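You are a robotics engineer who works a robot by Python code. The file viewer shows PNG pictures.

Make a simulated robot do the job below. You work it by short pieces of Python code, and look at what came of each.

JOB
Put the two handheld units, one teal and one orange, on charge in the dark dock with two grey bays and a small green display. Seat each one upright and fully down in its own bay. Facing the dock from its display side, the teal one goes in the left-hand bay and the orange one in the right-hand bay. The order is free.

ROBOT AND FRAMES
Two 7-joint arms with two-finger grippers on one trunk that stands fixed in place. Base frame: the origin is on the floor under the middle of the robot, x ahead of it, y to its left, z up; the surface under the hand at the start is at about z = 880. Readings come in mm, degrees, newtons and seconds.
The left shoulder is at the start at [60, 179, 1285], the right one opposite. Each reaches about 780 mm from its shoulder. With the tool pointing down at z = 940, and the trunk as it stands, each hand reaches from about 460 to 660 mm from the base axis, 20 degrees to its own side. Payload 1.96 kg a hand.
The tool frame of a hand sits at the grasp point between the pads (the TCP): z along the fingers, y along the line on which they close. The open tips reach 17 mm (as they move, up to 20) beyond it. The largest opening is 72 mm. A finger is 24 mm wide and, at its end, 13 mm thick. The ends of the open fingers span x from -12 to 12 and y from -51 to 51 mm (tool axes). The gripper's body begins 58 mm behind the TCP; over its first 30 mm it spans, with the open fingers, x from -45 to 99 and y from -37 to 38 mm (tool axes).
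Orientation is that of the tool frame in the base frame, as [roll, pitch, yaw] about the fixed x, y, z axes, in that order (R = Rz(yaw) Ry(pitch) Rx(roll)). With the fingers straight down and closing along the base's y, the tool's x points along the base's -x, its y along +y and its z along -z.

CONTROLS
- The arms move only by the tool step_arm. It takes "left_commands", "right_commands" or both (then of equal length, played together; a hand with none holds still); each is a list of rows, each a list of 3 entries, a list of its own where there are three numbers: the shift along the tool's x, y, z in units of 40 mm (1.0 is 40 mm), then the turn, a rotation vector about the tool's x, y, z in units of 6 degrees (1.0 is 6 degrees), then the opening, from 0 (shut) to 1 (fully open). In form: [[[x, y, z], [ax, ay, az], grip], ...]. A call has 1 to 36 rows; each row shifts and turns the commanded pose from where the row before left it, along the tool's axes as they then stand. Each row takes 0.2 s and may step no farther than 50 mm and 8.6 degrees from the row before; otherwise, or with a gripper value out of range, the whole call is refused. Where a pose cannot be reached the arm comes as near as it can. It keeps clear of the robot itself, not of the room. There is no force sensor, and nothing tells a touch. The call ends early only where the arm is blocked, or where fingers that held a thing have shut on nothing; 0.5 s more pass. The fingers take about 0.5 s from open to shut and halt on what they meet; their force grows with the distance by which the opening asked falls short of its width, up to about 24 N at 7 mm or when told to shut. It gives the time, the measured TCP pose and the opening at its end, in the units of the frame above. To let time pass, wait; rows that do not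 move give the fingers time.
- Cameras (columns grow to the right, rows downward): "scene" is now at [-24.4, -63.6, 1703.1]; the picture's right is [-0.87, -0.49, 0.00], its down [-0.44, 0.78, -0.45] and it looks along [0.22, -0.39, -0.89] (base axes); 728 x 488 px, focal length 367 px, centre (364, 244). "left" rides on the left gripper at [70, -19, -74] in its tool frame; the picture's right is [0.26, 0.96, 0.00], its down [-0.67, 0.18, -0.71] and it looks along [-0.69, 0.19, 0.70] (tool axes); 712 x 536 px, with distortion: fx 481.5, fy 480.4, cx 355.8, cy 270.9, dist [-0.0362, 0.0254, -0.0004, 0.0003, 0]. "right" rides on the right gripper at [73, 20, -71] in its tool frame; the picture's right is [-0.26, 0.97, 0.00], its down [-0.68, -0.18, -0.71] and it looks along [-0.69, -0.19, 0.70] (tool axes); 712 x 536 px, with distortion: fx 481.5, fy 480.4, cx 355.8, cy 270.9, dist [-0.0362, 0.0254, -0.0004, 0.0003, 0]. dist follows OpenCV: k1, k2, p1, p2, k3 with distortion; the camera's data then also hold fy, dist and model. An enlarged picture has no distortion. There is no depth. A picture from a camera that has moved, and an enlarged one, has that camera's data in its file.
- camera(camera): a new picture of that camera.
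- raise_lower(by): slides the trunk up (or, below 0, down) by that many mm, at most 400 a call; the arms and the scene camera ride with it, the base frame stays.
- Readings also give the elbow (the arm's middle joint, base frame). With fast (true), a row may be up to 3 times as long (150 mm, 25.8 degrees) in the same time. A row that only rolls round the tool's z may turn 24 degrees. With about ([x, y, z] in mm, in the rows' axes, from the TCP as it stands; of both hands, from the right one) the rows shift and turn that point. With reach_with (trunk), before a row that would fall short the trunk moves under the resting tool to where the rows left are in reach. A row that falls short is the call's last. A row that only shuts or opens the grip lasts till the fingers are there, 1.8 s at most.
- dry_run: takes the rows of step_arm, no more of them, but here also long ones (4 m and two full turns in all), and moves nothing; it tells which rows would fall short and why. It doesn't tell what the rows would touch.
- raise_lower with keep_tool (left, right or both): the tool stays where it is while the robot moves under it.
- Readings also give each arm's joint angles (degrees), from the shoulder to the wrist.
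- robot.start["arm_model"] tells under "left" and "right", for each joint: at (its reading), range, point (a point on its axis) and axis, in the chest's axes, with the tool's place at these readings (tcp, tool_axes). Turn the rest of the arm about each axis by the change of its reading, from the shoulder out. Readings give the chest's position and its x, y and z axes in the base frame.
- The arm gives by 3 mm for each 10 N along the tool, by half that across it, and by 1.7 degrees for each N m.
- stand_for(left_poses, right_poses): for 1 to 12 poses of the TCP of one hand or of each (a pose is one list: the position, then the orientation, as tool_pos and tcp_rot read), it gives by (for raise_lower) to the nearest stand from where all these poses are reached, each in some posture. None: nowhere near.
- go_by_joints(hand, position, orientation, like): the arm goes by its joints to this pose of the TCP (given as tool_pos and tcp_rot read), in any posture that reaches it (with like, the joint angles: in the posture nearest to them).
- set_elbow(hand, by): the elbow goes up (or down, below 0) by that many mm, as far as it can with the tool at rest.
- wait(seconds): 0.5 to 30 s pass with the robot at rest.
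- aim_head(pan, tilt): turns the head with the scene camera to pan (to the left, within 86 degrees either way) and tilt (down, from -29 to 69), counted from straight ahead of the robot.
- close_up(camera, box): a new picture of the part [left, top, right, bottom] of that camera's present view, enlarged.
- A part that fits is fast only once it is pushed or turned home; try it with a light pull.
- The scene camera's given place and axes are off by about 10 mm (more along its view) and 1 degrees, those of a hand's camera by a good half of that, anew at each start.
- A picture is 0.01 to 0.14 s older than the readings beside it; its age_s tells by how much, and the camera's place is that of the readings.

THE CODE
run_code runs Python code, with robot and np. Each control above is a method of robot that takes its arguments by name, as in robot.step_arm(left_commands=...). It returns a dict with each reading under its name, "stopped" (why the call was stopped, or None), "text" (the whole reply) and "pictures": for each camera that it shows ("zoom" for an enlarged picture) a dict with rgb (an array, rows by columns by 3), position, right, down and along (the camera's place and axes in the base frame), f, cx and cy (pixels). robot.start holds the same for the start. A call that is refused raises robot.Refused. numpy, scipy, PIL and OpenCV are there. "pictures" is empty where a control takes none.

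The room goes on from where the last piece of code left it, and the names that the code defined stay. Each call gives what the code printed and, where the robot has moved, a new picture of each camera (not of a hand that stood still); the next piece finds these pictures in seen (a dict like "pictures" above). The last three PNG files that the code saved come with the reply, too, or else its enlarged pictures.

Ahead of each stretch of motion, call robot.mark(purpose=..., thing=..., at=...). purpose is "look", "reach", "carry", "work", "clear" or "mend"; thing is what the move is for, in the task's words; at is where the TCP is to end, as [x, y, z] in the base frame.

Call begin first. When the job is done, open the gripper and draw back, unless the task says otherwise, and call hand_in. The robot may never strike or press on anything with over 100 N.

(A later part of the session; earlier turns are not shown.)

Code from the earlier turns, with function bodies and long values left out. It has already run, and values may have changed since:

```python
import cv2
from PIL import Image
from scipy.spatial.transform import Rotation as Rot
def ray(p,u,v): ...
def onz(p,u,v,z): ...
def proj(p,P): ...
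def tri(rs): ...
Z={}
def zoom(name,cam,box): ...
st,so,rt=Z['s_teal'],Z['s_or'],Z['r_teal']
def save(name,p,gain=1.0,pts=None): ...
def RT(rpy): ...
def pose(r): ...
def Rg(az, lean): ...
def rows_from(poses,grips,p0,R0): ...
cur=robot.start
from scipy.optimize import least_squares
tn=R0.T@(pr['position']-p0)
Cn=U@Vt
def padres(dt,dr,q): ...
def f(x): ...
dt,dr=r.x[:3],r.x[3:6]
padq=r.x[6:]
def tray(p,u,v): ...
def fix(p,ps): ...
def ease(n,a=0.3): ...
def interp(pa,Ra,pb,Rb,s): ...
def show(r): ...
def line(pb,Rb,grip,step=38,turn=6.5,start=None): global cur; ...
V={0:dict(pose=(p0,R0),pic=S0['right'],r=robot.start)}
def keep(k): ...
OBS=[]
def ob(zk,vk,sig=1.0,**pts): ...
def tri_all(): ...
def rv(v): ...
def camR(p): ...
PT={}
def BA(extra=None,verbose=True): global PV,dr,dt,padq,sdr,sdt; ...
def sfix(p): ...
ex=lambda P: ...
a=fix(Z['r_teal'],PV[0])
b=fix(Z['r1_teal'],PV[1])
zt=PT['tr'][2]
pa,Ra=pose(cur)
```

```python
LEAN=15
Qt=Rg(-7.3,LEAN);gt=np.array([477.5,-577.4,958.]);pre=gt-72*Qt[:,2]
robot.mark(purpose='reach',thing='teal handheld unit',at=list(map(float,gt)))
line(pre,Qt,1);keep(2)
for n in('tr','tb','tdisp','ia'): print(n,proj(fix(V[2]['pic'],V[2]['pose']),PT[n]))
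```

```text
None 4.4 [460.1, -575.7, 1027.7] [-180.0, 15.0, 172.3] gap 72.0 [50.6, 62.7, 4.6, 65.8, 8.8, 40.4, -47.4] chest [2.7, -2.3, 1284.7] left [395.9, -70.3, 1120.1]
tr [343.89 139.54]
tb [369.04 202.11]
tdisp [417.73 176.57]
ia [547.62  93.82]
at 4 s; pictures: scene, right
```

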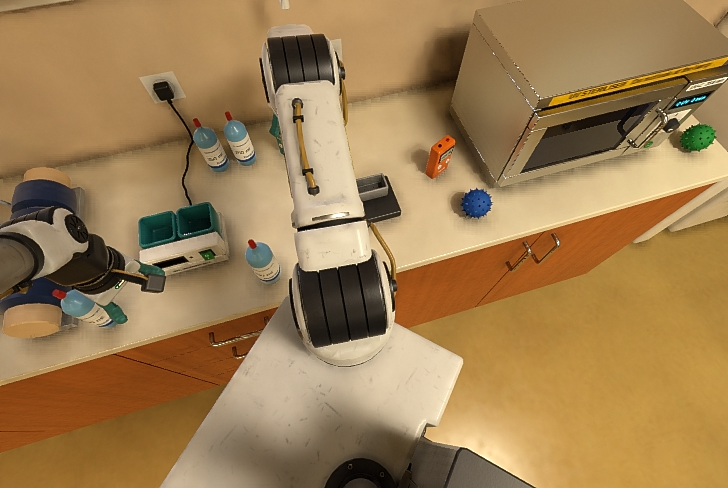

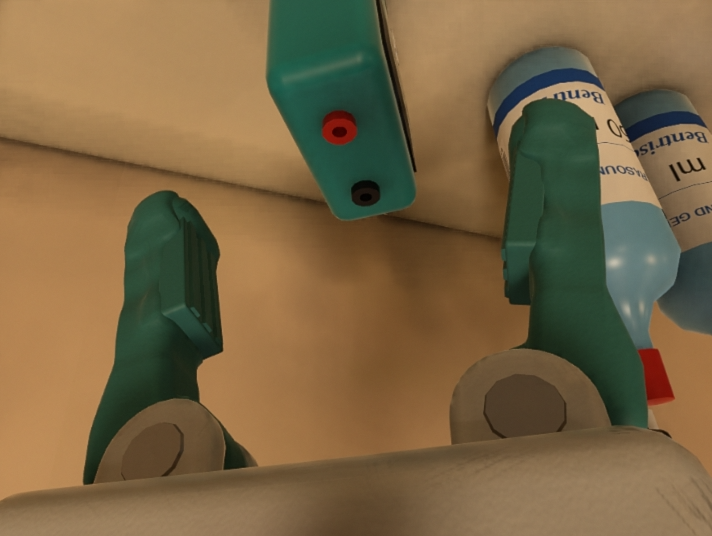

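```python
zoom('r2_teal','right',[240,30,460,240]);zoom('r2_bot','right',[480,40,712,230]);zoom('s_dock','scene',[340,160,425,230]);
```

```text
r2_teal {'position': array([ 373.5, -544.6, 1076.9]), 'right': array([0.38, 0.92, 0.07]), 'down': array([ 0.44, -0.24,  0.86]), 'along': array([ 0.81, -0.3 , -0.5 ]), 'f': 1221.0, 'cx': 370.9, 'cy': 617.2, 'age_s': 0.111} (539, 712, 3)
r2_bot {'position': array([ 373.5, -544.6, 1076.9]), 'right': array([0.38, 0.92, 0.07]), 'down': array([ 0.44, -0.24,  0.86]), 'along': array([ 0.81, -0.3 , -0.5 ]), 'f': 1344.4, 'cx': -303.5, 'cy': 653.3, 'age_s': 0.111} (539, 712, 3)
s_dock {'position': array([ -23.1,  -64. , 1703.1]), 'right': array([-0.87, -0.49,  0.  ]), 'down': array([-0.44,  0.78, -0.45]), 'along': array([ 0.22, -0.39, -0.89]), 'f': 2556.6, 'cx': 235.0, 'cy': 585.6, 'age_s': 0.111} (488, 728, 3)
at 4 s; pictures: 034_zoom.png, 035_zoom.png, 036_zoom.png
```

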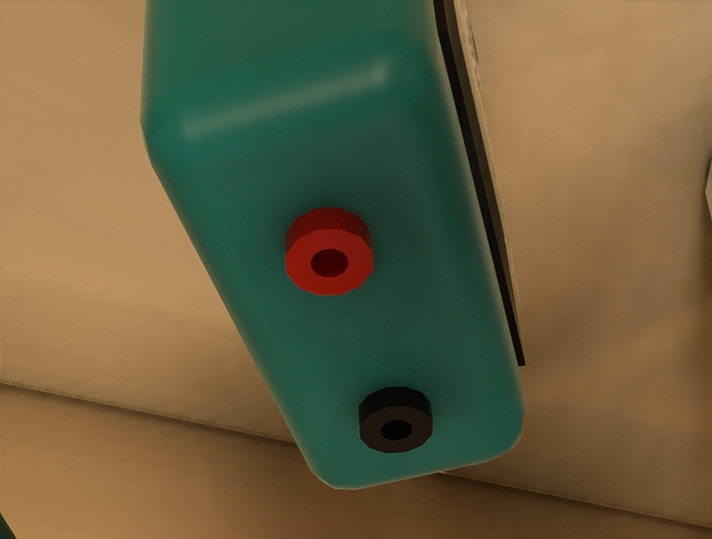

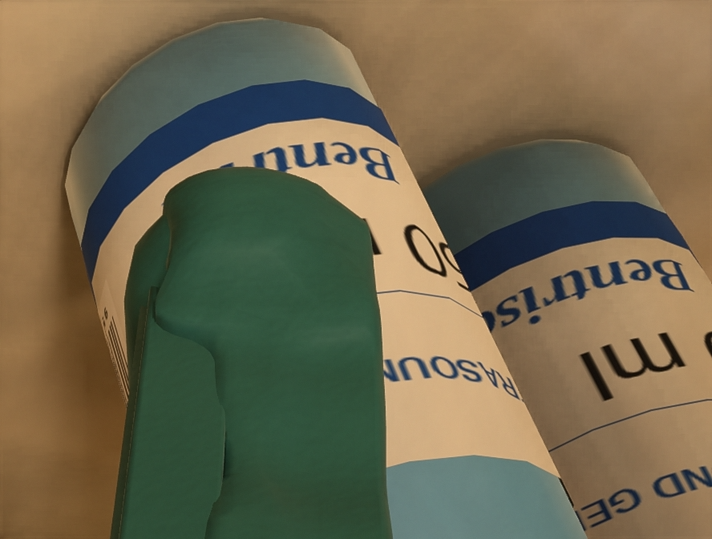

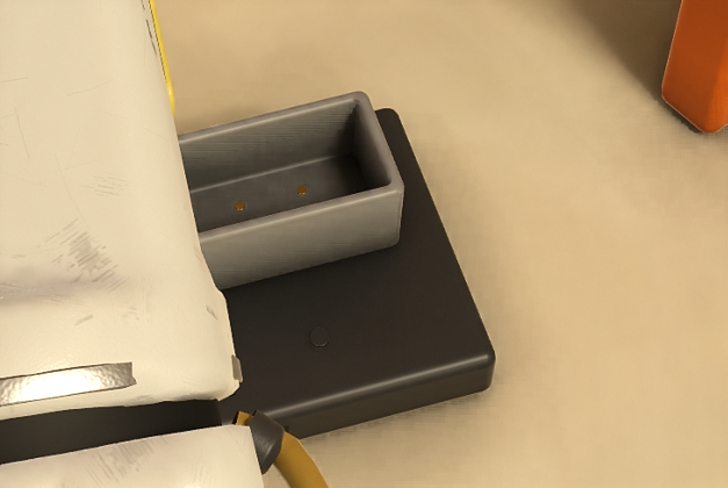

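```python
ob('r2_teal',2,tr=(329.5,262.5),tb=(396,430),tdisp=(524.5,365))
ob('r2_bot',2,2,Bc=(399,183));ob('r1_teal',1,2,Bc=(620,339))
ob('r_bayR',0,R1=(301,255),R2=(411.5,312));ob('s_dock','s',R1=(302.5,190.5),R2=(240,206.5),led=(319,336))
ob('r_dock',0,led=(275.5,19.5))
def ex(P):
    u=P['L2']-P['R1'];u=u/np.linalg.norm(u)
    return np.r_[(P['tr'][2]-P['tb'][2])/0.1,[(P['L1'][2]-P[n][2])/0.1 for n in('L2','R1','R2')],((P['L2']-P['L1'])-(P['R2']-P['R1']))/0.1,np.cross(P['L1']-P['R1'],u)[2]/0.1]
BA(ex)
tc=(PT['tr']+PT['tb'])/2;d=PT['tb']-PT['tr'];taz=np.degrees(np.arctan2(d[1],d[0]));print('teal',tc,taz,np.linalg.norm(d))
Lc=(PT['L1']+PT['L2'])/2;Rc=(PT['R1']+PT['R2'])/2;d=Lc-Rc;daz=np.degrees(np.arctan2(d[1],d[0]));print('dock',Lc,Rc,daz,np.linalg.norm(d))
Rd=rv([0,0,daz]);print('floor corner',Rd.T@(PT['Lf']-Lc),Rd.T@(PT['Rf']-Rc),'rim',Rd.T@(PT['Lr']-Lc))
def sdmin(o,d,c,R,h,rad):
    o=R.T@(o-c);d=R.T@d;s=-o@d+np.linspace(-90,90,1801);q=np.abs(o+s[:,None]*d)-(h-rad)
    return (np.linalg.norm(np.maximum(q,0),axis=1)+np.minimum(q.max(1),0)-rad).min()
sil=[('r2_teal',2,[(146,20),(141,115),(152,167),(205,268),(290,437),(313,475),(345,489),(440,472),(500,458),(522,432)]),
('r1_teal',1,[(184,60),(183,200),(182,375),(205,460),(235,508),(300,505),(238,39),(188,47),(286,38)]),
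('r_teal',0,[(257,60),(253,370),(308,37),(330,493)])]
rs=[ray(fix(Z[z],PV[k]),*uv) for z,k,l in sil for uv in l]+[ray(sfix(st),*uv) for uv in [(202,130),(225,102),(257,78),(330,115),(398,157),(415,235),(330,393),(402,428),(250,295)]]
def f(x): return [sdmin(o,d,np.r_[tc[:2],x[0]-x[3]],rv([0,0,taz]),x[1:4],x[4]) for o,d in rs]
r=least_squares(f,[980,30,14,55,4]);print(r.x,r.fun);UB=r.x
```

```text
cost 6.9385284884517935 dt [-2.27  2.84 -2.05] [2.67 0.77 3.74] dr [ 0.38 -0.21  0.03] [0.14 0.12 0.03] pad [ 5.42  1.44 -6.34 31.45] scene [ -5.06  -4.13 -10.75] [-0.29  0.67  0.6 ]
tr [ 458.42 -574.57  985.13] [3.   1.23 4.35]
tb [ 486.26 -578.27  985.12] [3.19 1.29 4.36]
tdisp [ 499.13 -563.99  970.14] [3.24 1.25 4.43]
L1 [ 276.9  -498.01  907.42] [2.99 1.1  4.63]
L2 [ 293.68 -481.21  907.41] [3.03 1.13 4.63]
Lf [ 316.15 -472.97  909.66] [3.52 1.21 5.22]
Lr [ 268.96 -523.39  936.61] [3.11 1.1  4.86]
Rf [ 246.32 -542.45  909.52] [3.01 1.15 5.  ]
ia [ 539.55 -509.29  913.51] [11.76  1.42  8.24]
tdb [ 448.55 -557.23  938.95] [3.25 1.29 4.64]
Bc [ 558.65 -485.44  913.71] [3.64 1.48 4.8 ]
R1 [ 207.26 -567.66  907.42] [2.86 1.12 4.63]
R2 [ 224.05 -550.85  907.41] [2.88 1.1  4.63]
led [ 173.9  -517.63  902.3 ] [2.92 1.11 4.85]
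[]
[[-0.15 -0.05  0.03  0.04  0.01  0.02]
 [ 0.14  0.01 -0.06 -0.03  0.01  0.01]
 [ 0.02  0.04  0.05 -0.02  0.   -0.01]]
teal [ 472.34 -576.42  985.12] -7.5716465774727215 28.08509019341984
dock [ 285.29 -489.61  907.42] [ 215.65 -559.25  907.42] 45.003661310096156 98.48792829532009
floor corner [ 33.59 -10.06   2.25] [33.56 -9.8   2.1 ] rim [-35.44 -12.34  29.2 ]
[981.91  30.82  14.81  55.43   4.47] [ 0.    0.07 -0.23 -0.25  0.11 -0.22 -0.15  0.27  0.12 -0.34 -0.05  0.03
  0.06 -0.02 -0.19  0.26 -0.25  0.13  0.12 -0.02 -0.07 -0.36  0.11 -0.07
  0.07 -0.39  0.28  0.3  -0.06  0.37  0.27  0.11]
at 4 s; pictures: none, as the robot has not moved
```

```python
silR=[('r_bayR',0,[(300,69),(420,134),(560,211),(607,280),(580,384),(530,464),(420,478),(300,421),(170,359),(120,268),(160,160),(197,72)]),
('r1_bayR',1,[(100,42),(250,123),(400,204),(520,141),(570,38)]),('s_dock','s',[(220,125),(330,97),(385,135),(402,215)])]
silL=[('r_bayL',0,[(300,92),(420,159),(540,225),(200,100),(130,200),(103,300),(170,381),(300,443),(410,495),(500,463),(560,402)]),
('r1_bayL',1,[(100,289),(250,370),(400,450),(500,440),(650,278),(34,200),(650,175),(500,44),(590,104),(70,68)])]
def rays(sil): return [ray(sfix(Z[z]) if k=='s' else fix(Z[z],PV[k]),*uv) for z,k,l in sil for uv in l]
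def sdbay(o,d,c,R,hx,hy,zt,zb,rad):
    o=R.T@(o-np.r_[c[:2],0]);d=R.T@d;s=np.linspace((zt+3-o[2])/d[2],(zb-o[2])/d[2],900);P=o+s[:,None]*d
    q=np.c_[np.abs(P[:,0])-hx+rad,np.abs(P[:,1])-hy+rad,P[:,2]-zt+rad]
    return (np.linalg.norm(np.maximum(q,0),axis=1)+np.minimum(q.max(1),0)-rad).min()
def fitbay():
    global BL,BR,BB
    rR,rL=rays(silR),rays(silL)
    def f(x):
        off=Rd@np.r_[x[0],x[1],0]
        return [sdbay(o,d,Rc+off,Rd,*x[2:]) for o,d in rR]+[sdbay(o,d,Lc+off,Rd,*x[2:]) for o,d in rL]
    r=least_squares(f,[0,6,39,22,937,902,3]);print(r.x,r.fun,0.2*np.sqrt(np.diag(np.linalg.inv(r.jac.T@r.jac))))
    BB=r.x;BL=Lc+Rd@np.r_[BB[:2],0];BR=Rc+Rd@np.r_[BB[:2],0];print(BL,BR)
fitbay()
for z,k,c,l in [('r_bayR',0,BR,[(300,181),(500,289),(170,228),(487,490)]),('r_bayL',0,BL,[(350,234),(520,325),(190,265),(444,492)]),('r1_bayL',1,BL,[(400,86),(600,218),(140,118),(645,247),(460,455)])]:
    for uv in l: print(z,uv,Rd.T@(onz(fix(Z[z],PV[k]),*uv,BB[4]-1.5)-c))
```

```text
[ -0.11   7.2   40.54  24.09 938.66 905.51   4.85] [-0.24  0.11  0.36 -0.2   0.39  0.75 -0.2  -0.37 -0.58 -0.26 -0.26 -0.26
  0.29  0.28  0.28 -0.06 -0.18  0.46  1.    0.9   0.43 -0.07 -0.03  0.18
 -0.3   0.04 -0.21 -0.75 -0.54 -0.43  0.08 -0.02  0.24  0.23  0.1  -0.74
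 -0.03  0.01 -0.25 -0.13  0.03 -0.06] [0.07 0.09 0.11 0.13 0.28 0.4  0.5 ]
[ 280.12 -484.59  907.42] [ 210.48 -554.24  907.42]
r_bayR (300, 181) [-18.96  19.71  29.74]
r_bayR (500, 289) [18.64 19.39 29.74]
r_bayR (170, 228) [-34.98   1.37  29.74]
r_bayR (487, 490) [ 36.11 -18.62  29.74]
r_bayL (350, 234) [-15.75  19.28  29.75]
r_bayL (520, 325) [21.4  19.12 29.75]
r_bayL (190, 265) [-35.77   0.77  29.75]
r_bayL (444, 492) [ 34.81 -18.47  29.75]
r1_bayL (400, 86) [-8.58 18.84 29.75]
r1_bayL (600, 218) [26.76 18.64 29.75]
r1_bayL (140, 118) [-35.94  -0.81  29.75]
r1_bayL (645, 247) [35.28 18.66 29.75]
r1_bayL (460, 455) [ 34.79 -19.41  29.75]
at 4 s; pictures: none, as the robot has not moved
```

```python
Qt=Rg(taz,LEAN);gt=np.array([tc[0]+2,tc[1]-0.8,960.])
robot.mark(purpose='reach',thing='teal handheld unit',at=list(map(float,gt)))
line(gt,Qt,0.75,step=22);keep(3)
zoom('r3_teal','right',[230,200,530,470]);
```

```text
None 5.8 [475.7, -576.6, 959.1] [-180.0, 14.9, 172.3] gap 54.3 [49.1, 76.5, 4.4, 53.0, 8.6, 39.4, -46.9] chest [3.1, -2.5, 1284.8] left [396.1, -70.4, 1120.0]
r3_teal {'position': array([ 389.4, -546.2, 1007.1]), 'right': array([0.38, 0.92, 0.07]), 'down': array([ 0.44, -0.25,  0.86]), 'along': array([ 0.81, -0.3 , -0.5 ]), 'f': 951.2, 'cx': 307.6, 'cy': 140.9, 'age_s': 0.132} (539, 712, 3)
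at 6 s; pictures: scene, right, 039_zoom.png
```

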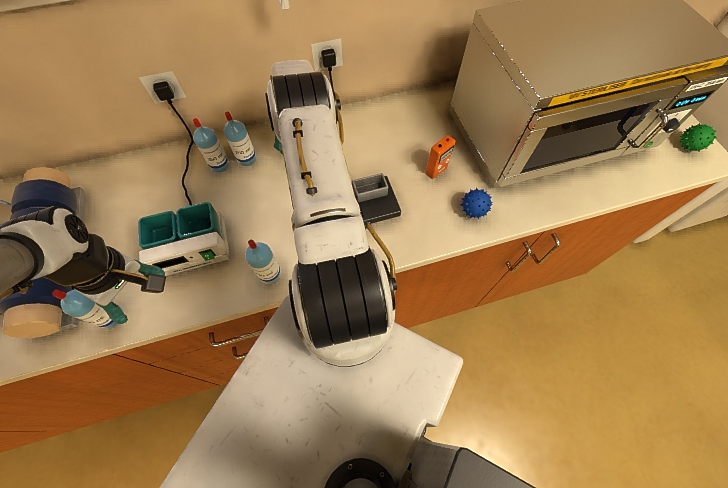

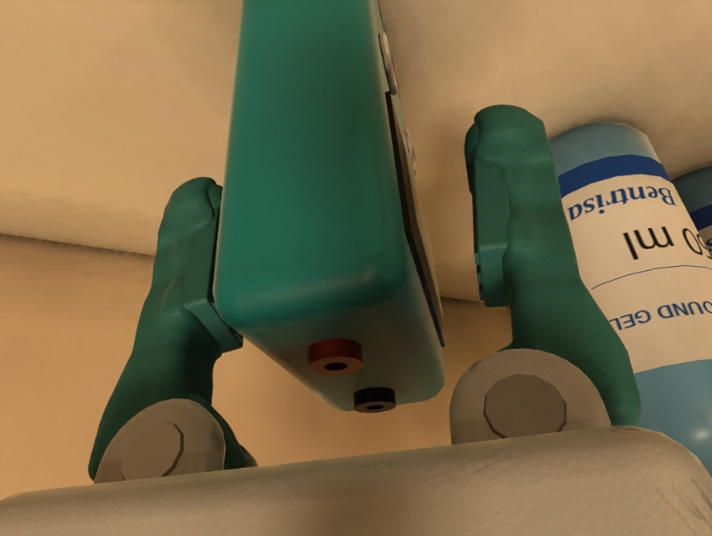

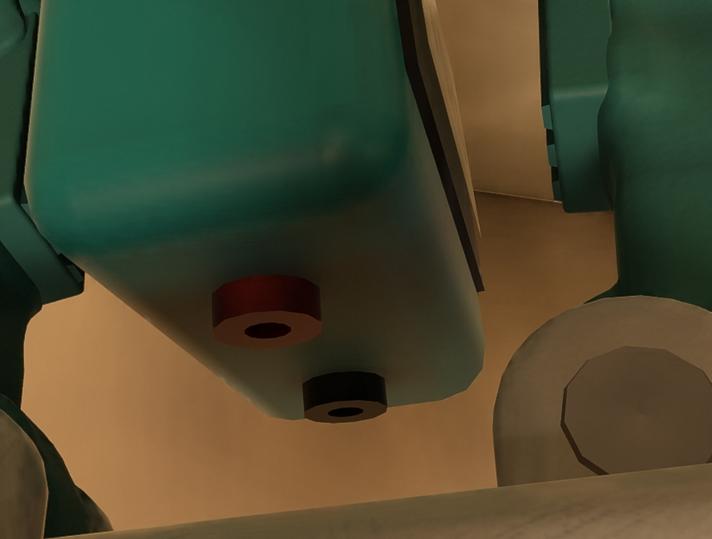

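```python
zoom('r3_bot','right',[540,115,712,290])
ob('r3_teal',3,tr=(267.5,330.5),tb=(345.5,412),tdisp=(483.5,290))
robot.mark(purpose='reach',thing='teal handheld unit',at=list(map(float,gt)))
cur=robot.step_arm(right_commands=[[[0,0,0],[0,0,0],0]]);show(cur)
G1=pose(cur)
zoom('g1_teal','right',[230,200,530,470]);zoom('g1_pB','right',[400,230,500,320]);
```

```text
r3_bot {'position': array([ 389.4, -546.2, 1007.1]), 'right': array([0.38, 0.92, 0.07]), 'down': array([ 0.44, -0.25,  0.86]), 'along': array([ 0.81, -0.3 , -0.5 ]), 'f': 1461.6, 'cx': -392.1, 'cy': 479.5, 'age_s': 0.132} (539, 712, 3)
None 6.5 [475.1, -577.0, 959.0] [-179.7, 15.1, 172.9] gap 30.1 [49.1, 76.4, 4.5, 53.2, 8.5, 39.1, -47.3] chest [2.8, -2.3, 1284.8] left [396.0, -70.3, 1120.1]
g1_teal {'position': array([ 389.1, -545.9, 1007.9]), 'right': array([0.37, 0.93, 0.06]), 'down': array([ 0.44, -0.24,  0.87]), 'along': array([ 0.82, -0.29, -0.5 ]), 'f': 951.2, 'cx': 307.6, 'cy': 140.9, 'age_s': 0.118} (539, 712, 3)
g1_pB {'position': array([ 389.1, -545.9, 1007.9]), 'right': array([0.37, 0.93, 0.06]), 'down': array([ 0.44, -0.24,  0.87]), 'along': array([ 0.82, -0.29, -0.5 ]), 'f': 2866.4, 'cx': -206.3, 'cy': 244.7, 'age_s': 0.118} (539, 712, 3)
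at 7 s; pictures: scene, right, 041_zoom.png, 043_zoom.png, 044_zoom.png
```

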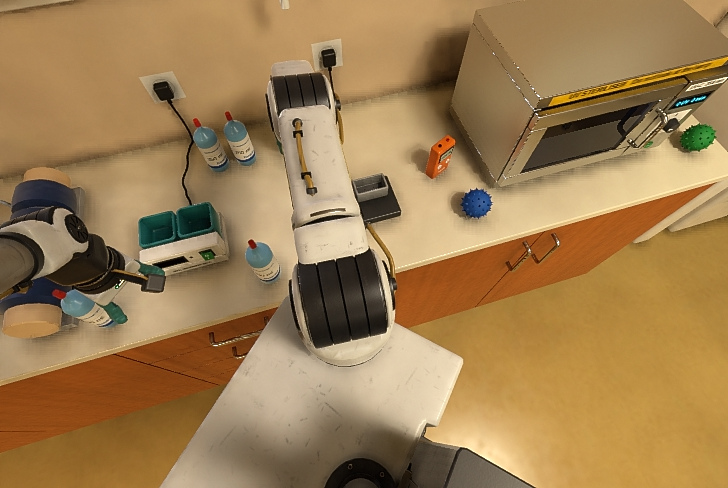

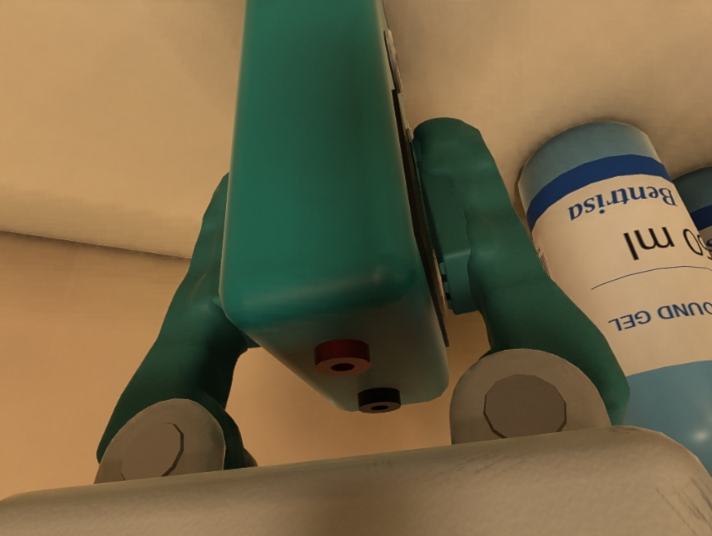

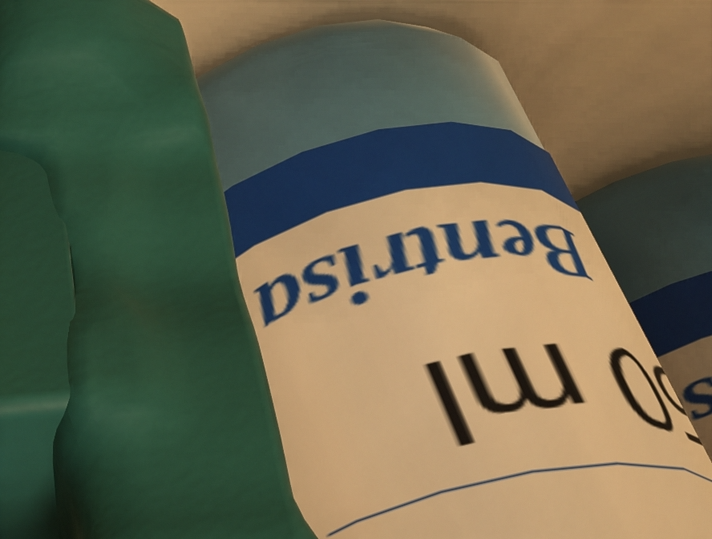

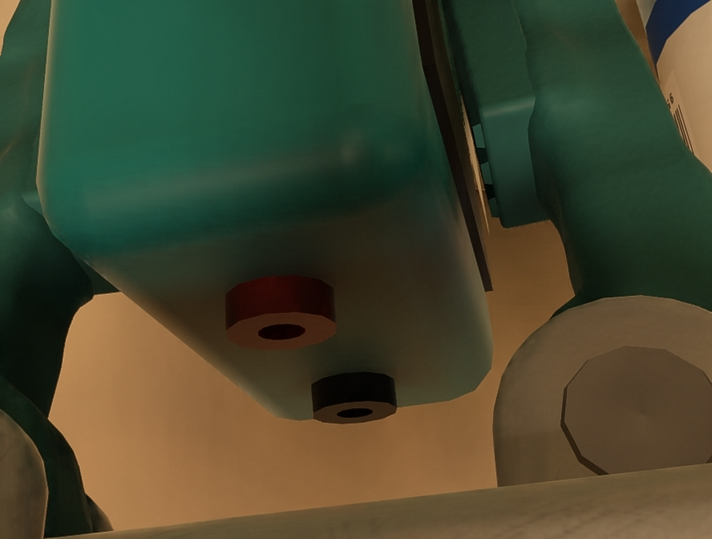

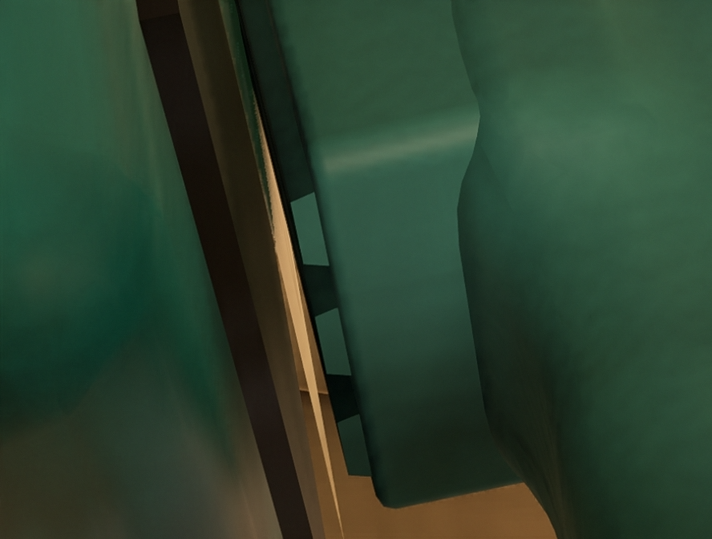

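```python
for k in V: print(k,V[k]['r']['left_tcp_rot'],V[k]['r']['left_joint angles'],V[k]['r']['right_tcp_rot'],np.array(V[k]['r']['chest axes'])[2]*57.3)
print(cur['left_tcp_rot'],cur['left_joint angles'])
keep(4)
zoom('r4_bot','right',[540,115,712,290])
for k in V:
    P,R=V[k]['pose'];p=V[k]['pic'];print(R.T@(p['position']-P),Rot.from_matrix(Cn.T@R.T@camR(p)).as_rotvec(degrees=True))
a=cv2.cvtColor(Z['r3_bot']['rgb'],cv2.COLOR_RGB2GRAY);b=cv2.cvtColor(Z['r4_bot']['rgb'],cv2.COLOR_RGB2GRAY)
pts=np.float32([[359.5,298],[591,279],[451,122],[466,444]]).reshape(-1,1,2)
print(cv2.calcOpticalFlowPyrLK(a,b,pts,None,winSize=(31,31))[0].reshape(-1,2)-pts.reshape(-1,2))
zoom('s_bot','scene',[185,105,275,180]);
```

```text
0 [180.0, 0.0, 180.0] [-34.1, 30.4, 2.6, 103.4, -1.8, 46.2, 37.6] [179.9, 0.0, -180.0] [ 0.06 -0.1  57.3 ]
1 [180.0, -0.1, 180.0] [-34.1, 30.3, 2.6, 103.5, -1.8, 46.3, 37.7] [-180.0, 2.5, 179.4] [ 0.06 -0.1  57.3 ]
2 [180.0, -0.1, 180.0] [-34.2, 30.1, 2.6, 103.7, -1.8, 46.2, 37.7] [-180.0, 15.0, 172.3] [ 0.1  -0.11 57.3 ]
3 [180.0, -0.1, 180.0] [-34.2, 30.1, 2.6, 103.7, -1.8, 46.2, 37.7] [-180.0, 14.9, 172.3] [ 0.11 -0.11 57.3 ]
[180.0, -0.1, 180.0] [-34.2, 30.2, 2.6, 103.7, -1.8, 46.2, 37.7]
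r4_bot {'position': array([ 389.1, -545.9, 1007.9]), 'right': array([0.37, 0.93, 0.06]), 'down': array([ 0.44, -0.24,  0.87]), 'along': array([ 0.82, -0.29, -0.5 ]), 'f': 1461.6, 'cx': -392.1, 'cy': 479.5, 'age_s': 0.118} (539, 712, 3)
[ 73.9   18.92 -69.47] [ 0.  0. -0.]
[ 73.26  19.9  -69.26] [-0.12  0.04  0.05]
[ 74.19  19.22 -70.81] [0.04 0.02 0.04]
[ 74.24  18.56 -69.42] [-0.03  0.08  0.14]
[ 73.37  19.86 -70.55] [0.06 0.02 0.19]
[[ 1.22  0.03]
 [ 2.3   1.33]
 [ 4.18 -0.75]
 [ 1.    1.51]]
s_bot {'position': array([ -23.1,  -63.9, 1703.1]), 'right': array([-0.87, -0.49,  0.  ]), 'down': array([-0.44,  0.78, -0.45]), 'along': array([ 0.22, -0.39, -0.89]), 'f': 2386.1, 'cx': 1235.9, 'cy': 904.4, 'age_s': 0.118} (488, 728, 3)
at 7 s; pictures: 047_zoom.png, 048_zoom.png
```

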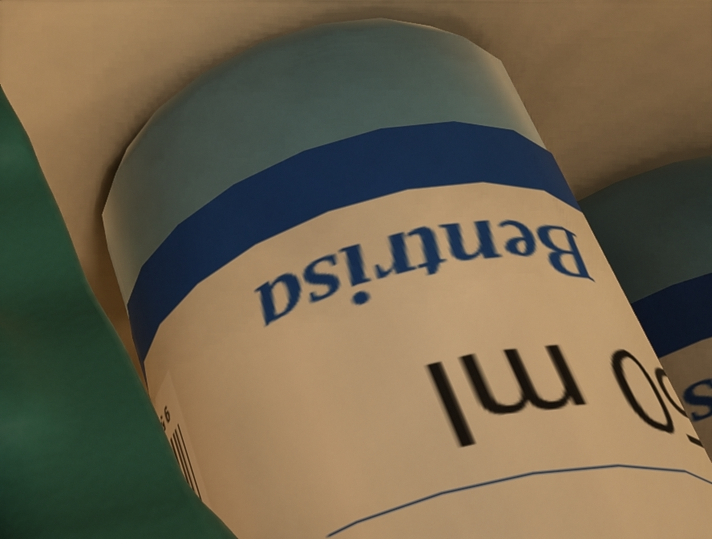

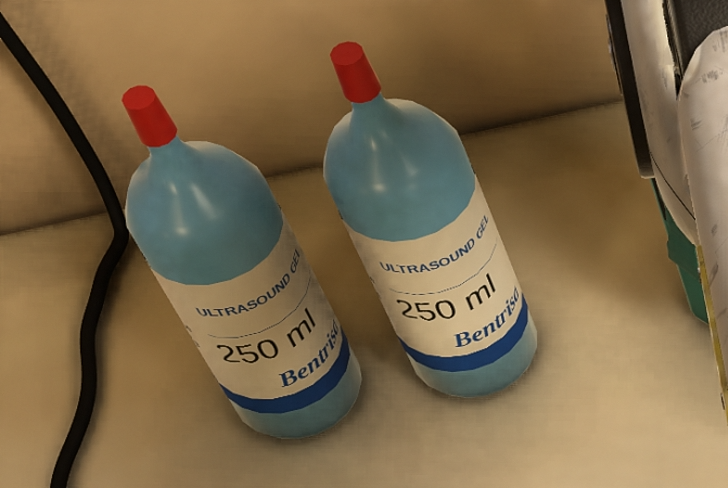

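```python
def BA(extra=None,verbose=True):
    global dt,dr,sdt,sdr,padq,PV
    names=list(dict.fromkeys(o[0] for o in OBS));vk=[k for k in V]
    for n in names:
        if n not in PT:
            rs=[ray(fix(Z[o[1]],V[o[2]]['pose']) if o[2]!='s' else sfix(Z[o[1]]),o[3],o[4]) for o in OBS if o[0]==n]
            PT[n]=tri(rs)[0] if len(rs)>1 else rs[0][0]+rs[0][1]*(985-rs[0][0][2])/rs[0][1][2]
    n0=16+6*len(vk)
    sig=np.array([[.5,.5,.5,.12,.12,.12] if k==0 else [.7,.7,.7,.22,.22,.25] for k in vk])
    def unpack(x):
        P={n:x[n0+3*i:n0+3*i+3] for i,n in enumerate(names)}
        W={k:(V[k]['pose'][0]+x[16+6*i:19+6*i],V[k]['pose'][1]@rv(x[19+6*i:22+6*i])) for i,k in enumerate(vk)}
        return P,W
    CR={o[1]:camR(Z[o[1]]) for o in OBS}
    def f(x):
        P,W=unpack(x);res=[];Cc=Cn@rv(x[3:6]);Sr=rv(x[13:16])
        for n,zk,k,u,v,sg in OBS:
            p=Z[zk]
            if k=='s': C=CR[zk]@Sr;t=p['position']+x[10:13];sg=sg*2
            else: C=W[k][1]@Cc;t=W[k][0]+W[k][1]@(tn+x[:3])
            c=C.T@(P[n]-t);res+=[(p['cx']+p['f']*c[0]/c[2]-u)/sg,(p['cy']+p['f']*c[1]/c[2]-v)/sg]
        pn=x[16:n0].reshape(-1,6)/sig
        return np.r_[res,padres(x[:3],x[3:6],x[6:10])/1.0,(tn+x[:3]-[73,20,-71])/4.5,x[3:6]/0.6,x[10:13]/10,x[13:16]/1.0,pn.ravel(),extra(P,W) if extra else []]
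    r=least_squares(f,np.r_[dt,dr,padq,np.zeros(6+6*len(vk)),np.concatenate([PT[n] for n in names])])
    x=r.x;sd=np.sqrt(np.diag(np.linalg.pinv(r.jac.T@r.jac)))
    dt,dr,padq,sdt,sdr=x[:3],x[3:6],x[6:10],x[10:13],x[13:16]
    P,PV=unpack(x);PT.update(P)
    print('cost',r.cost,'dt',dt,sd[:3],'dr',dr,sd[3:6],'pad',padq,'scene',sdt,sdr)
    if verbose:
        for i,n in enumerate(names): print(n,P[n],sd[n0+3*i:n0+3*i+3])
        print(x[16:n0].reshape(-1,6))
    print([(o[0],o[1],r.fun[2*i:2*i+2].round(1).tolist()) for i,o in enumerate(OBS) if np.abs(r.fun[2*i:2*i+2]).max()>1.8])
ob('r3_bot',3,1.5,ia=(359.5,298),Bc=(591,279),bv=(451,122));ob('r2_bot',2,1.5,bv=(304,80))
ob('r4_bot',4,1.5,ia=(360.7,298),Bc=(593.3,280.3),bv=(454,121.3));ob('s_bot','s',1.5,Bc=(454,335))
ob('g1_teal',4,hr=(281.5,331.5),hb=(353.5,412.5))
def ex2(P,W):
    p,R=W[4]
    return np.r_[ex(P),(P['hr'][2]-P['tr'][2])/0.15,(P['hb'][2]-P['tb'][2])/0.15,(np.linalg.norm(P['hr']-P['hb'])-np.linalg.norm(P['tr']-P['tb']))/0.05,
      (P['hr']-P['tr'])@rv([0,0,taz])[:,0]/0.3,(R.T@(P['hr']-p))[1]/0.4,(R.T@(P['hb']-p))[1]/0.4]
BA(ex2)
p,R=PV[4];print('in hand',R.T@(PT['hr']-p),R.T@(PT['hb']-p))
Lc=(PT['L1']+PT['L2'])/2;Rc=(PT['R1']+PT['R2'])/2;d=Lc-Rc;daz=np.degrees(np.arctan2(d[1],d[0]));Rd=rv([0,0,daz]);print(daz);fitbay()
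for uv,x in zip([(290,202),(303,264),(314,317),(327,373),(337,422),(349,475)],[padq[0]+padq[1],padq[0]-padq[1],padq[1],-padq[1],-padq[0]+padq[1],-padq[0]-padq[1]]):
    o,d=tray(Z['g1_pB'],*uv);print(o+d*(x-o[0])/d[0])
```

```text
cost 83.38970044785268 dt [-6.98  1.27  1.74] [1.24 0.4  3.95] dr [ 0.31 -0.13  0.04] [0.12 0.12 0.03] pad [ 5.06  1.34 -7.03 29.33] scene [-4.57 -7.52 -4.64] [-0.62  0.31  0.55]
tr [ 466.89 -576.46  980.9 ] [1.34 0.59 4.06]
tb [ 495.33 -580.15  980.88] [1.46 0.62 4.05]
tdisp [ 509.13 -565.69  965.03] [1.56 0.64 4.09]
L1 [ 283.09 -498.69  903.75] [1.87 0.64 4.84]
L2 [ 299.96 -481.89  903.75] [1.98 0.66 4.84]
Lf [ 322.58 -473.6   906.04] [2.72 0.78 5.39]
Lr [ 274.9  -524.26  932.91] [2.11 0.7  5.07]
Rf [ 252.48 -543.23  905.37] [1.87 0.81 5.25]
ia [ 563.21 -510.29  904.15] [2.6  0.83 4.39]
tdb [ 457.35 -558.61  934.27] [2.21 0.77 4.42]
Bc [ 569.26 -485.24  906.56] [2.16 0.96 4.32]
R1 [ 213.   -568.33  903.75] [1.52 0.89 4.84]
R2 [ 229.87 -551.55  903.75] [1.59 0.79 4.84]
led [ 179.65 -518.31  898.58] [1.61 0.82 5.41]
bv [ 565.82 -492.5   881.03] [2.8  1.12 4.7 ]
hr [ 466.81 -576.33  980.84] [1.35 0.69 4.06]
hb [ 495.23 -580.1   980.85] [1.46 0.68 4.04]
[[-0.21 -0.08 -0.04 -0.16 -0.2   0.05]
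 [ 0.08 -0.12 -0.38 -0.3  -0.28  0.05]
 [ 1.25  1.18  0.33  0.14  0.17 -0.2 ]
 [-0.56 -0.18  0.14  0.47  0.46 -0.17]
 [-0.35 -0.68  0.02  0.27  0.32  0.02]]
[('tdisp', 'r_teal', [0.4, -2.0]), ('tdisp', 'r1_teal', [0.4, -2.2]), ('ia', 'r_teal', [1.4, 4.8]), ('ia', 'r1_teal', [1.4, 6.6]), ('Bc', 'r1_teal', [-0.4, -4.6]), ('ia', 'r3_bot', [-1.3, -2.3]), ('ia', 'r4_bot', [-0.2, -2.1])]
in hand [  2.22   0.12 -23.15] [-25.5   -0.02 -15.85]
44.81945381902431
[ -0.36   7.37  40.51  24.03 935.2  901.93   4.39] [-0.31  0.06  0.34 -0.27  0.31  0.74 -0.3  -0.49 -0.72 -0.36 -0.28 -0.37
  0.3   0.3   0.3   0.07 -0.09  0.65  1.27  1.06  0.57 -0.05  0.01  0.24
 -0.22  0.04 -0.23 -0.82 -0.59 -0.47  0.09 -0.06  0.26  0.26  0.12 -0.73
 -0.12 -0.02 -0.25 -0.14  0.05 -0.15] [0.07 0.09 0.11 0.13 0.27 0.39 0.5 ]
[ 286.08 -485.32  903.75] [ 215.99 -554.97  903.75]
[ 6.4  18.56 -7.71]
[ 3.72 18.56 -7.73]
[ 1.34 18.56 -7.74]
[-1.34 18.59 -7.71]
[-3.72 18.58 -7.72]
[-6.4  18.61 -7.73]
at 7 s; pictures: none, as the robot has not moved
```

```python
def crop(zk,u,v,h=30,s=6):
    im=cv2.getRectSubPix(Z[zk]['rgb'],(2*h+1,2*h+1),(float(u),float(v)));im=cv2.resize(im,None,fx=s,fy=s,interpolation=cv2.INTER_CUBIC)
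    im=np.clip(im*1.4,0,255).astype(np.uint8);c=im.shape[0]//2;cv2.drawMarker(im,(c,c),(255,0,255),cv2.MARKER_CROSS,14,1);return im
Image.fromarray(np.vstack([np.hstack([crop('r_teal',593,322),crop('r1_teal',537,335),crop('r3_bot',359.5,298)]),np.hstack([crop('r1_teal',620,339),crop('r2_bot',399,183),crop('r3_bot',591,279)])])).save('c.png')
```

```text
at 7 s; pictures: c.png
```

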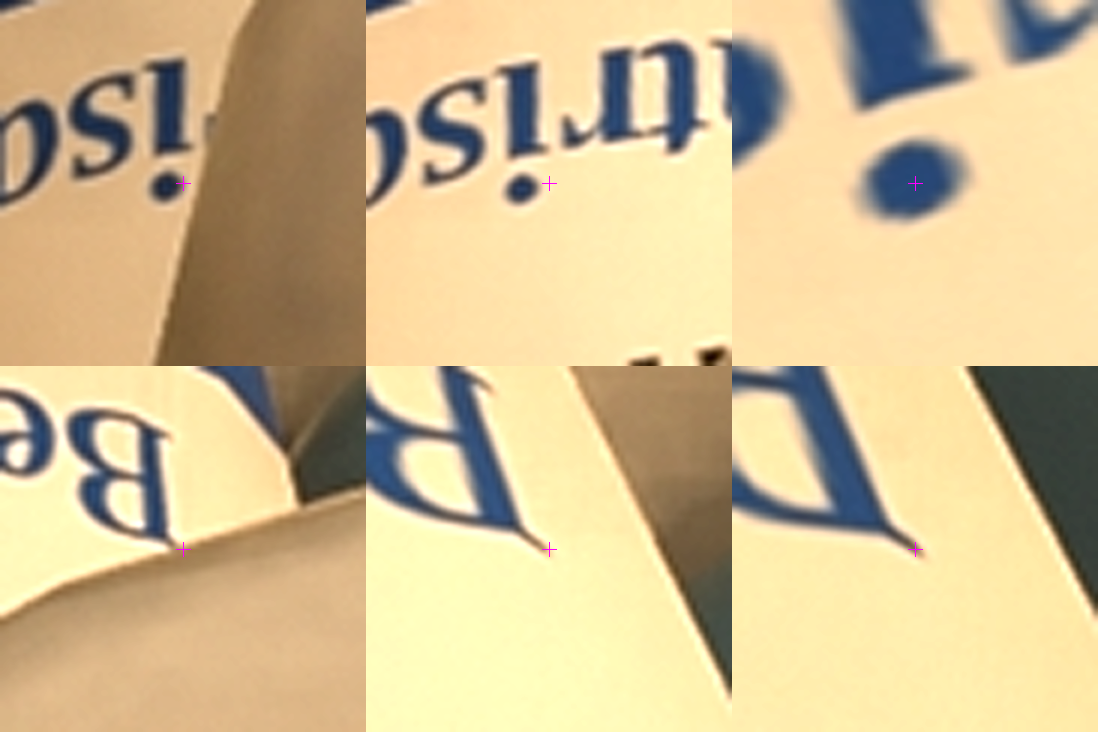

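```python
OBS[:]=[o for o in OBS if not(o[0] in('ia','Bc') and o[2]!='s')]
ob('r_teal',0,ia=(590.2,322.6));ob('r1_teal',1,ia=(532.3,336),Bc=(619,339.2));ob('r2_bot',2,Bc=(398.8,183.4))
ob('r3_bot',3,ia=(359,297.4),Bc=(592.3,280));ob('r4_bot',4,ia=(360.2,297.4),Bc=(594.6,281.3))
BA(ex2)
p,R=PV[4];print('in hand',R.T@(PT['hr']-p),R.T@(PT['hb']-p))
def dock():
    global Lc,Rc,daz,Rd
    Lc=(PT['L1']+PT['L2'])/2;Rc=(PT['R1']+PT['R2'])/2;d=Lc-Rc;daz=np.degrees(np.arctan2(d[1],d[0]));Rd=rv([0,0,daz]);print(daz);fitbay()
dock()
tc=(PT['tr']+PT['tb'])/2;d=PT['tb']-PT['tr'];taz=np.degrees(np.arctan2(d[1],d[0]));print('teal',tc,taz,np.linalg.norm(d))
rs=[ray(fix(Z[z],PV[k]),*uv) for z,k,l in sil for uv in l]+[ray(sfix(st),*uv) for uv in [(202,130),(225,102),(257,78),(330,115),(398,157),(415,235),(330,393),(402,428),(250,295)]]
r=least_squares(lambda x:[sdmin(o,d,np.r_[tc[:2],x[0]-x[3]],rv([0,0,taz]),x[1:4],x[4]) for o,d in rs],[980,30,14,55,4]);print(r.x,r.fun);UB=r.x
```

```text
cost 10.054278203140331 dt [-8.52  0.87 -1.71] [1.21 0.39 3.91] dr [ 0.29 -0.17  0.05] [0.12 0.12 0.03] pad [  4.95   1.31 -11.9   28.66] scene [-1.34 -6.56 -9.71] [-0.29  0.49  0.63]
tr [ 465.39 -576.65  985.37] [1.34 0.58 4.01]
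tb [ 493.48 -580.38  985.37] [1.45 0.61 4.  ]
tdisp [ 506.68 -566.04  970.16] [1.55 0.63 4.04]
L1 [ 283.86 -499.94  907.19] [1.84 0.63 4.78]
L2 [ 300.65 -483.14  907.18] [1.95 0.65 4.78]
Lf [ 323.27 -474.86  909.33] [2.68 0.76 5.33]
Lr [ 275.87 -525.39  936.35] [2.08 0.69 5.01]
Rf [ 253.23 -544.46  909.18] [1.84 0.81 5.2 ]
tdb [ 455.86 -559.29  938.94] [2.19 0.76 4.36]
R1 [ 214.05 -569.67  907.18] [1.5  0.88 4.78]
R2 [ 230.85 -552.88  907.19] [1.57 0.78 4.78]
led [ 180.69 -519.64  901.85] [1.58 0.81 5.36]
bv [ 558.63 -495.35  892.58] [2.48 0.98 4.47]
Bc [ 564.53 -487.53  915.22] [2.03 0.88 4.21]
hr [ 465.6  -575.58  985.35] [1.35 0.66 4.01]
hb [ 493.66 -579.47  985.42] [1.46 0.65 3.99]
ia [ 555.91 -512.42  914.8 ] [2.24 0.78 4.25]
[[-0.21 -0.12  0.16  0.04  0.01  0.02]
 [ 0.24  0.02 -0.11 -0.03 -0.    0.03]
 [ 0.33  0.97 -0.36 -0.01  0.03 -0.01]
 [-0.46 -0.47  0.15 -0.09  0.04 -0.09]
 [ 0.3  -0.24  0.05 -0.01 -0.11  0.19]]
[]
in hand [  2.68   0.29 -27.99] [-24.67   0.02 -20.62]
44.97037455914736
[ -0.14   7.23  40.6   24.11 938.44 905.25   4.82] [-0.27  0.1   0.35 -0.23  0.35  0.73 -0.2  -0.37 -0.59 -0.28 -0.26 -0.28
  0.29  0.29  0.29 -0.04 -0.17  0.44  0.96  0.91  0.46 -0.06 -0.02  0.2
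 -0.28  0.04 -0.2  -0.74 -0.53 -0.42  0.1  -0.03  0.25  0.25  0.12 -0.71
 -0.03  0.01 -0.23 -0.14  0.03 -0.09] [0.07 0.09 0.11 0.13 0.28 0.4  0.5 ]
[ 287.05 -486.53  907.19] [ 217.24 -556.26  907.19]
teal [ 479.43 -578.51  985.37] -7.560451613184101 28.33138847843622
[982.17  30.79  14.8   55.4    4.19] [ 0.14  0.22 -0.2  -0.21  0.17 -0.18 -0.1   0.33  0.17 -0.32 -0.14 -0.02
  0.05 -0.06 -0.26  0.21 -0.23 -0.01  0.09 -0.17 -0.15 -0.3   0.04 -0.
  0.19 -0.41  0.18  0.13 -0.29  0.61  0.11  0.41]
at 7 s; pictures: none, as the robot has not moved
```

```python
from math import comb
def bez(ctrl,Ra,Rb,step=36,turn=6.5,r0=0.0,r1=1.0):
    ctrl=np.array(ctrl,float);m=len(ctrl)-1;t=np.linspace(0,1,400)
    C=sum(comb(m,i)*(t**i*(1-t)**(m-i))[:,None]*ctrl[i] for i in range(m+1))
    L=np.r_[0,np.cumsum(np.linalg.norm(np.diff(C,axis=0),axis=1))];w=Rot.from_matrix(Ra.T@Rb).as_rotvec(degrees=True)
    for n in range(3,37):
        s=ease(n,0.25);P=np.array([np.interp(s*L[-1],L,C[:,i]) for i in range(3)]).T
        u=np.clip((s-r0)/(r1-r0),0,1);u=0.5*u+0.5*u*u*(3-2*u)
        if np.diff(np.r_[0,s]).max()*L[-1]<=step and np.diff(np.r_[0,u]).max()*np.linalg.norm(w)<=turn: break
    return [(p,Ra@rv(w*a)) for p,a in zip(P,u)]
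p,R=PV[4];d=PT['hb']-PT['hr'];haz=np.degrees(np.arctan2(d[1],d[0]))
bot=np.r_[((PT['hr']+PT['hb'])/2)[:2],UB[0]-2*UB[3]]
Hb=R.T@(bot-p);HR=R.T@rv([0,0,haz]);print('bottom in hand',Hb,HR)
Hb[1]=0 # the pads centre it
lean_h=np.degrees(np.arctan2(-HR[0,2],-HR[2,2]));print(lean_h)
Qp=Rg(daz,lean_h)
def tcp_for(c,zb,Q): return np.r_[c[:2],zb]-Q@Hb
preL=tcp_for(BL,BB[4]+12,Qp);seatL=tcp_for(BL,906.5,Qp);print(preL,seatL)
pa,Ra=pose(cur)
ps=bez([pa,pa+[-5,3,125],preL+[25,-12,50],preL],Ra,Qp,r0=0.12,r1=0.9)
print(np.array([q+Q@Hb for q,Q in ps]))
rows=rows_from(ps,[0]*len(ps),pa,Ra);t=robot.dry_run(right_commands=rows)['text'];print(t)
if 'every row' in t:
    robot.mark(purpose='carry',thing='teal handheld unit',at=list(map(float,seatL)))
    cur=robot.step_arm(right_commands=rows);show(cur);keep(5)
    zoom('g5_teal','right',[230,200,530,470])
```

```text
bottom in hand [18.93  0.61 85.71] [[-0.96 -0.01 -0.26]
 [-0.01  1.   -0.  ]
 [ 0.26 -0.   -0.96]]
15.214964144338385
[ 284.05 -489.51 1038.11] [ 284.05 -489.51  994.17]
[[ 478.96 -577.88  873.6 ]
 [ 478.41 -577.6   880.43]
 [ 476.72 -576.77  891.68]
 [ 472.6  -574.79  906.99]
 [ 464.53 -570.77  924.82]
 [ 453.01 -565.11  940.92]
 [ 438.83 -558.2   954.25]
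 [ 422.7  -550.41  964.68]
 [ 405.26 -542.03  972.32]
 [ 386.99 -533.32  977.36]
 [ 368.26 -524.44  979.95]
 [ 349.36 -515.56  980.09]
 [ 330.6  -506.79  977.59]
 [ 312.97 -498.58  972.15]
 [ 299.96 -492.56  964.96]
 [ 291.97 -488.85  957.74]
 [ 288.11 -487.03  952.39]
 [ 287.05 -486.53  950.44]]
every row is in reach
stopped in row 12 (right hand): the held thing left the tool; the commanded pose is now the measured one 9.2 [360.2, -524.4, 1068.7] [-179.8, 15.3, -148.6] gap 0.0 [69.7, 45.0, 18.7, 93.6, 3.2, 41.9, -90.1] chest [1.1, -2.4, 1284.8] left [396.4, -70.1, 1120.7]
g5_teal {'position': array([ 273.1, -554.7, 1117.9]), 'right': array([-0.29,  0.96,  0.06]), 'down': array([0.49, 0.09, 0.87]), 'along': array([ 0.82,  0.28, -0.49]), 'f': 951.2, 'cx': 307.6, 'cy': 140.9, 'age_s': 0.14} (539, 712, 3)
at 9 s; pictures: scene, right, 052_zoom.png
```

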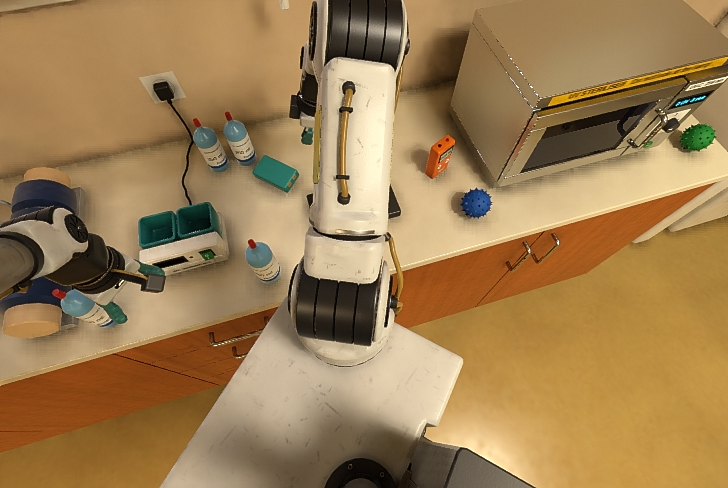

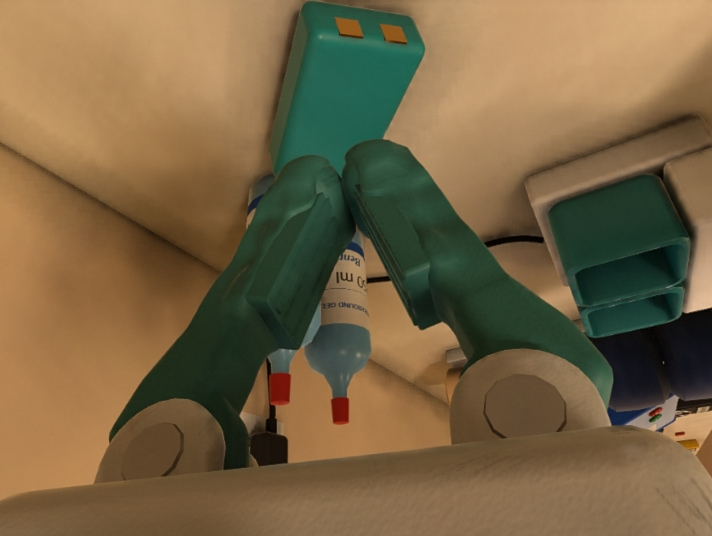

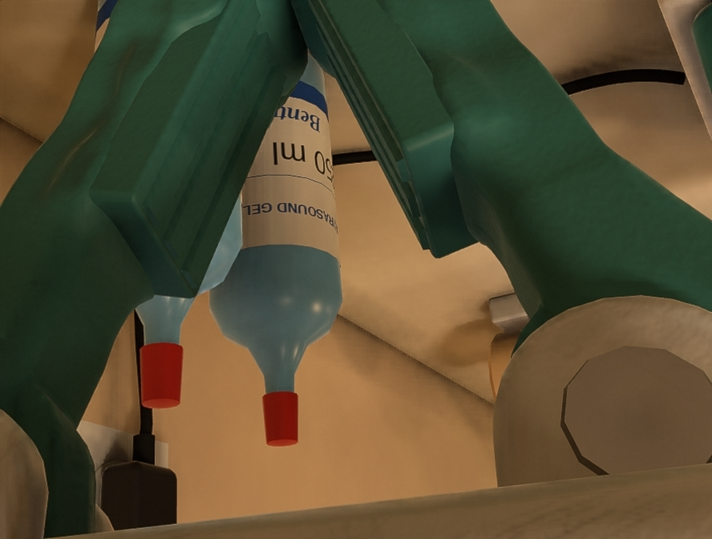

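```python
zoom('r5_teal','right',[230,0,470,190]);zoom('s5_teal','scene',[225,130,320,205]);zoom('s5_wide','scene',[130,90,330,300]);
```

```text
r5_teal {'position': array([ 273.2, -554.3, 1117.9]), 'right': array([-0.29,  0.96,  0.07]), 'down': array([0.49, 0.09, 0.87]), 'along': array([ 0.82,  0.28, -0.49]), 'f': 1344.4, 'cx': 372.5, 'cy': 765.4, 'age_s': 0.117} (539, 712, 3)
s5_teal {'position': array([ -23.9,  -63.9, 1703.1]), 'right': array([-0.87, -0.49,  0.  ]), 'down': array([-0.44,  0.78, -0.45]), 'along': array([ 0.22, -0.39, -0.89]), 'f': 2386.1, 'cx': 959.4, 'cy': 741.8, 'age_s': 0.118} (488, 728, 3)
s5_wide {'position': array([ -23.9,  -63.9, 1703.1]), 'right': array([-0.87, -0.49,  0.  ]), 'down': array([-0.44,  0.78, -0.45]), 'along': array([ 0.22, -0.39, -0.89]), 'f': 852.2, 'cx': 675.4, 'cy': 357.9, 'age_s': 0.118} (488, 728, 3)
at 9 s; pictures: 054_zoom.png, 055_zoom.png, 056_zoom.png
```

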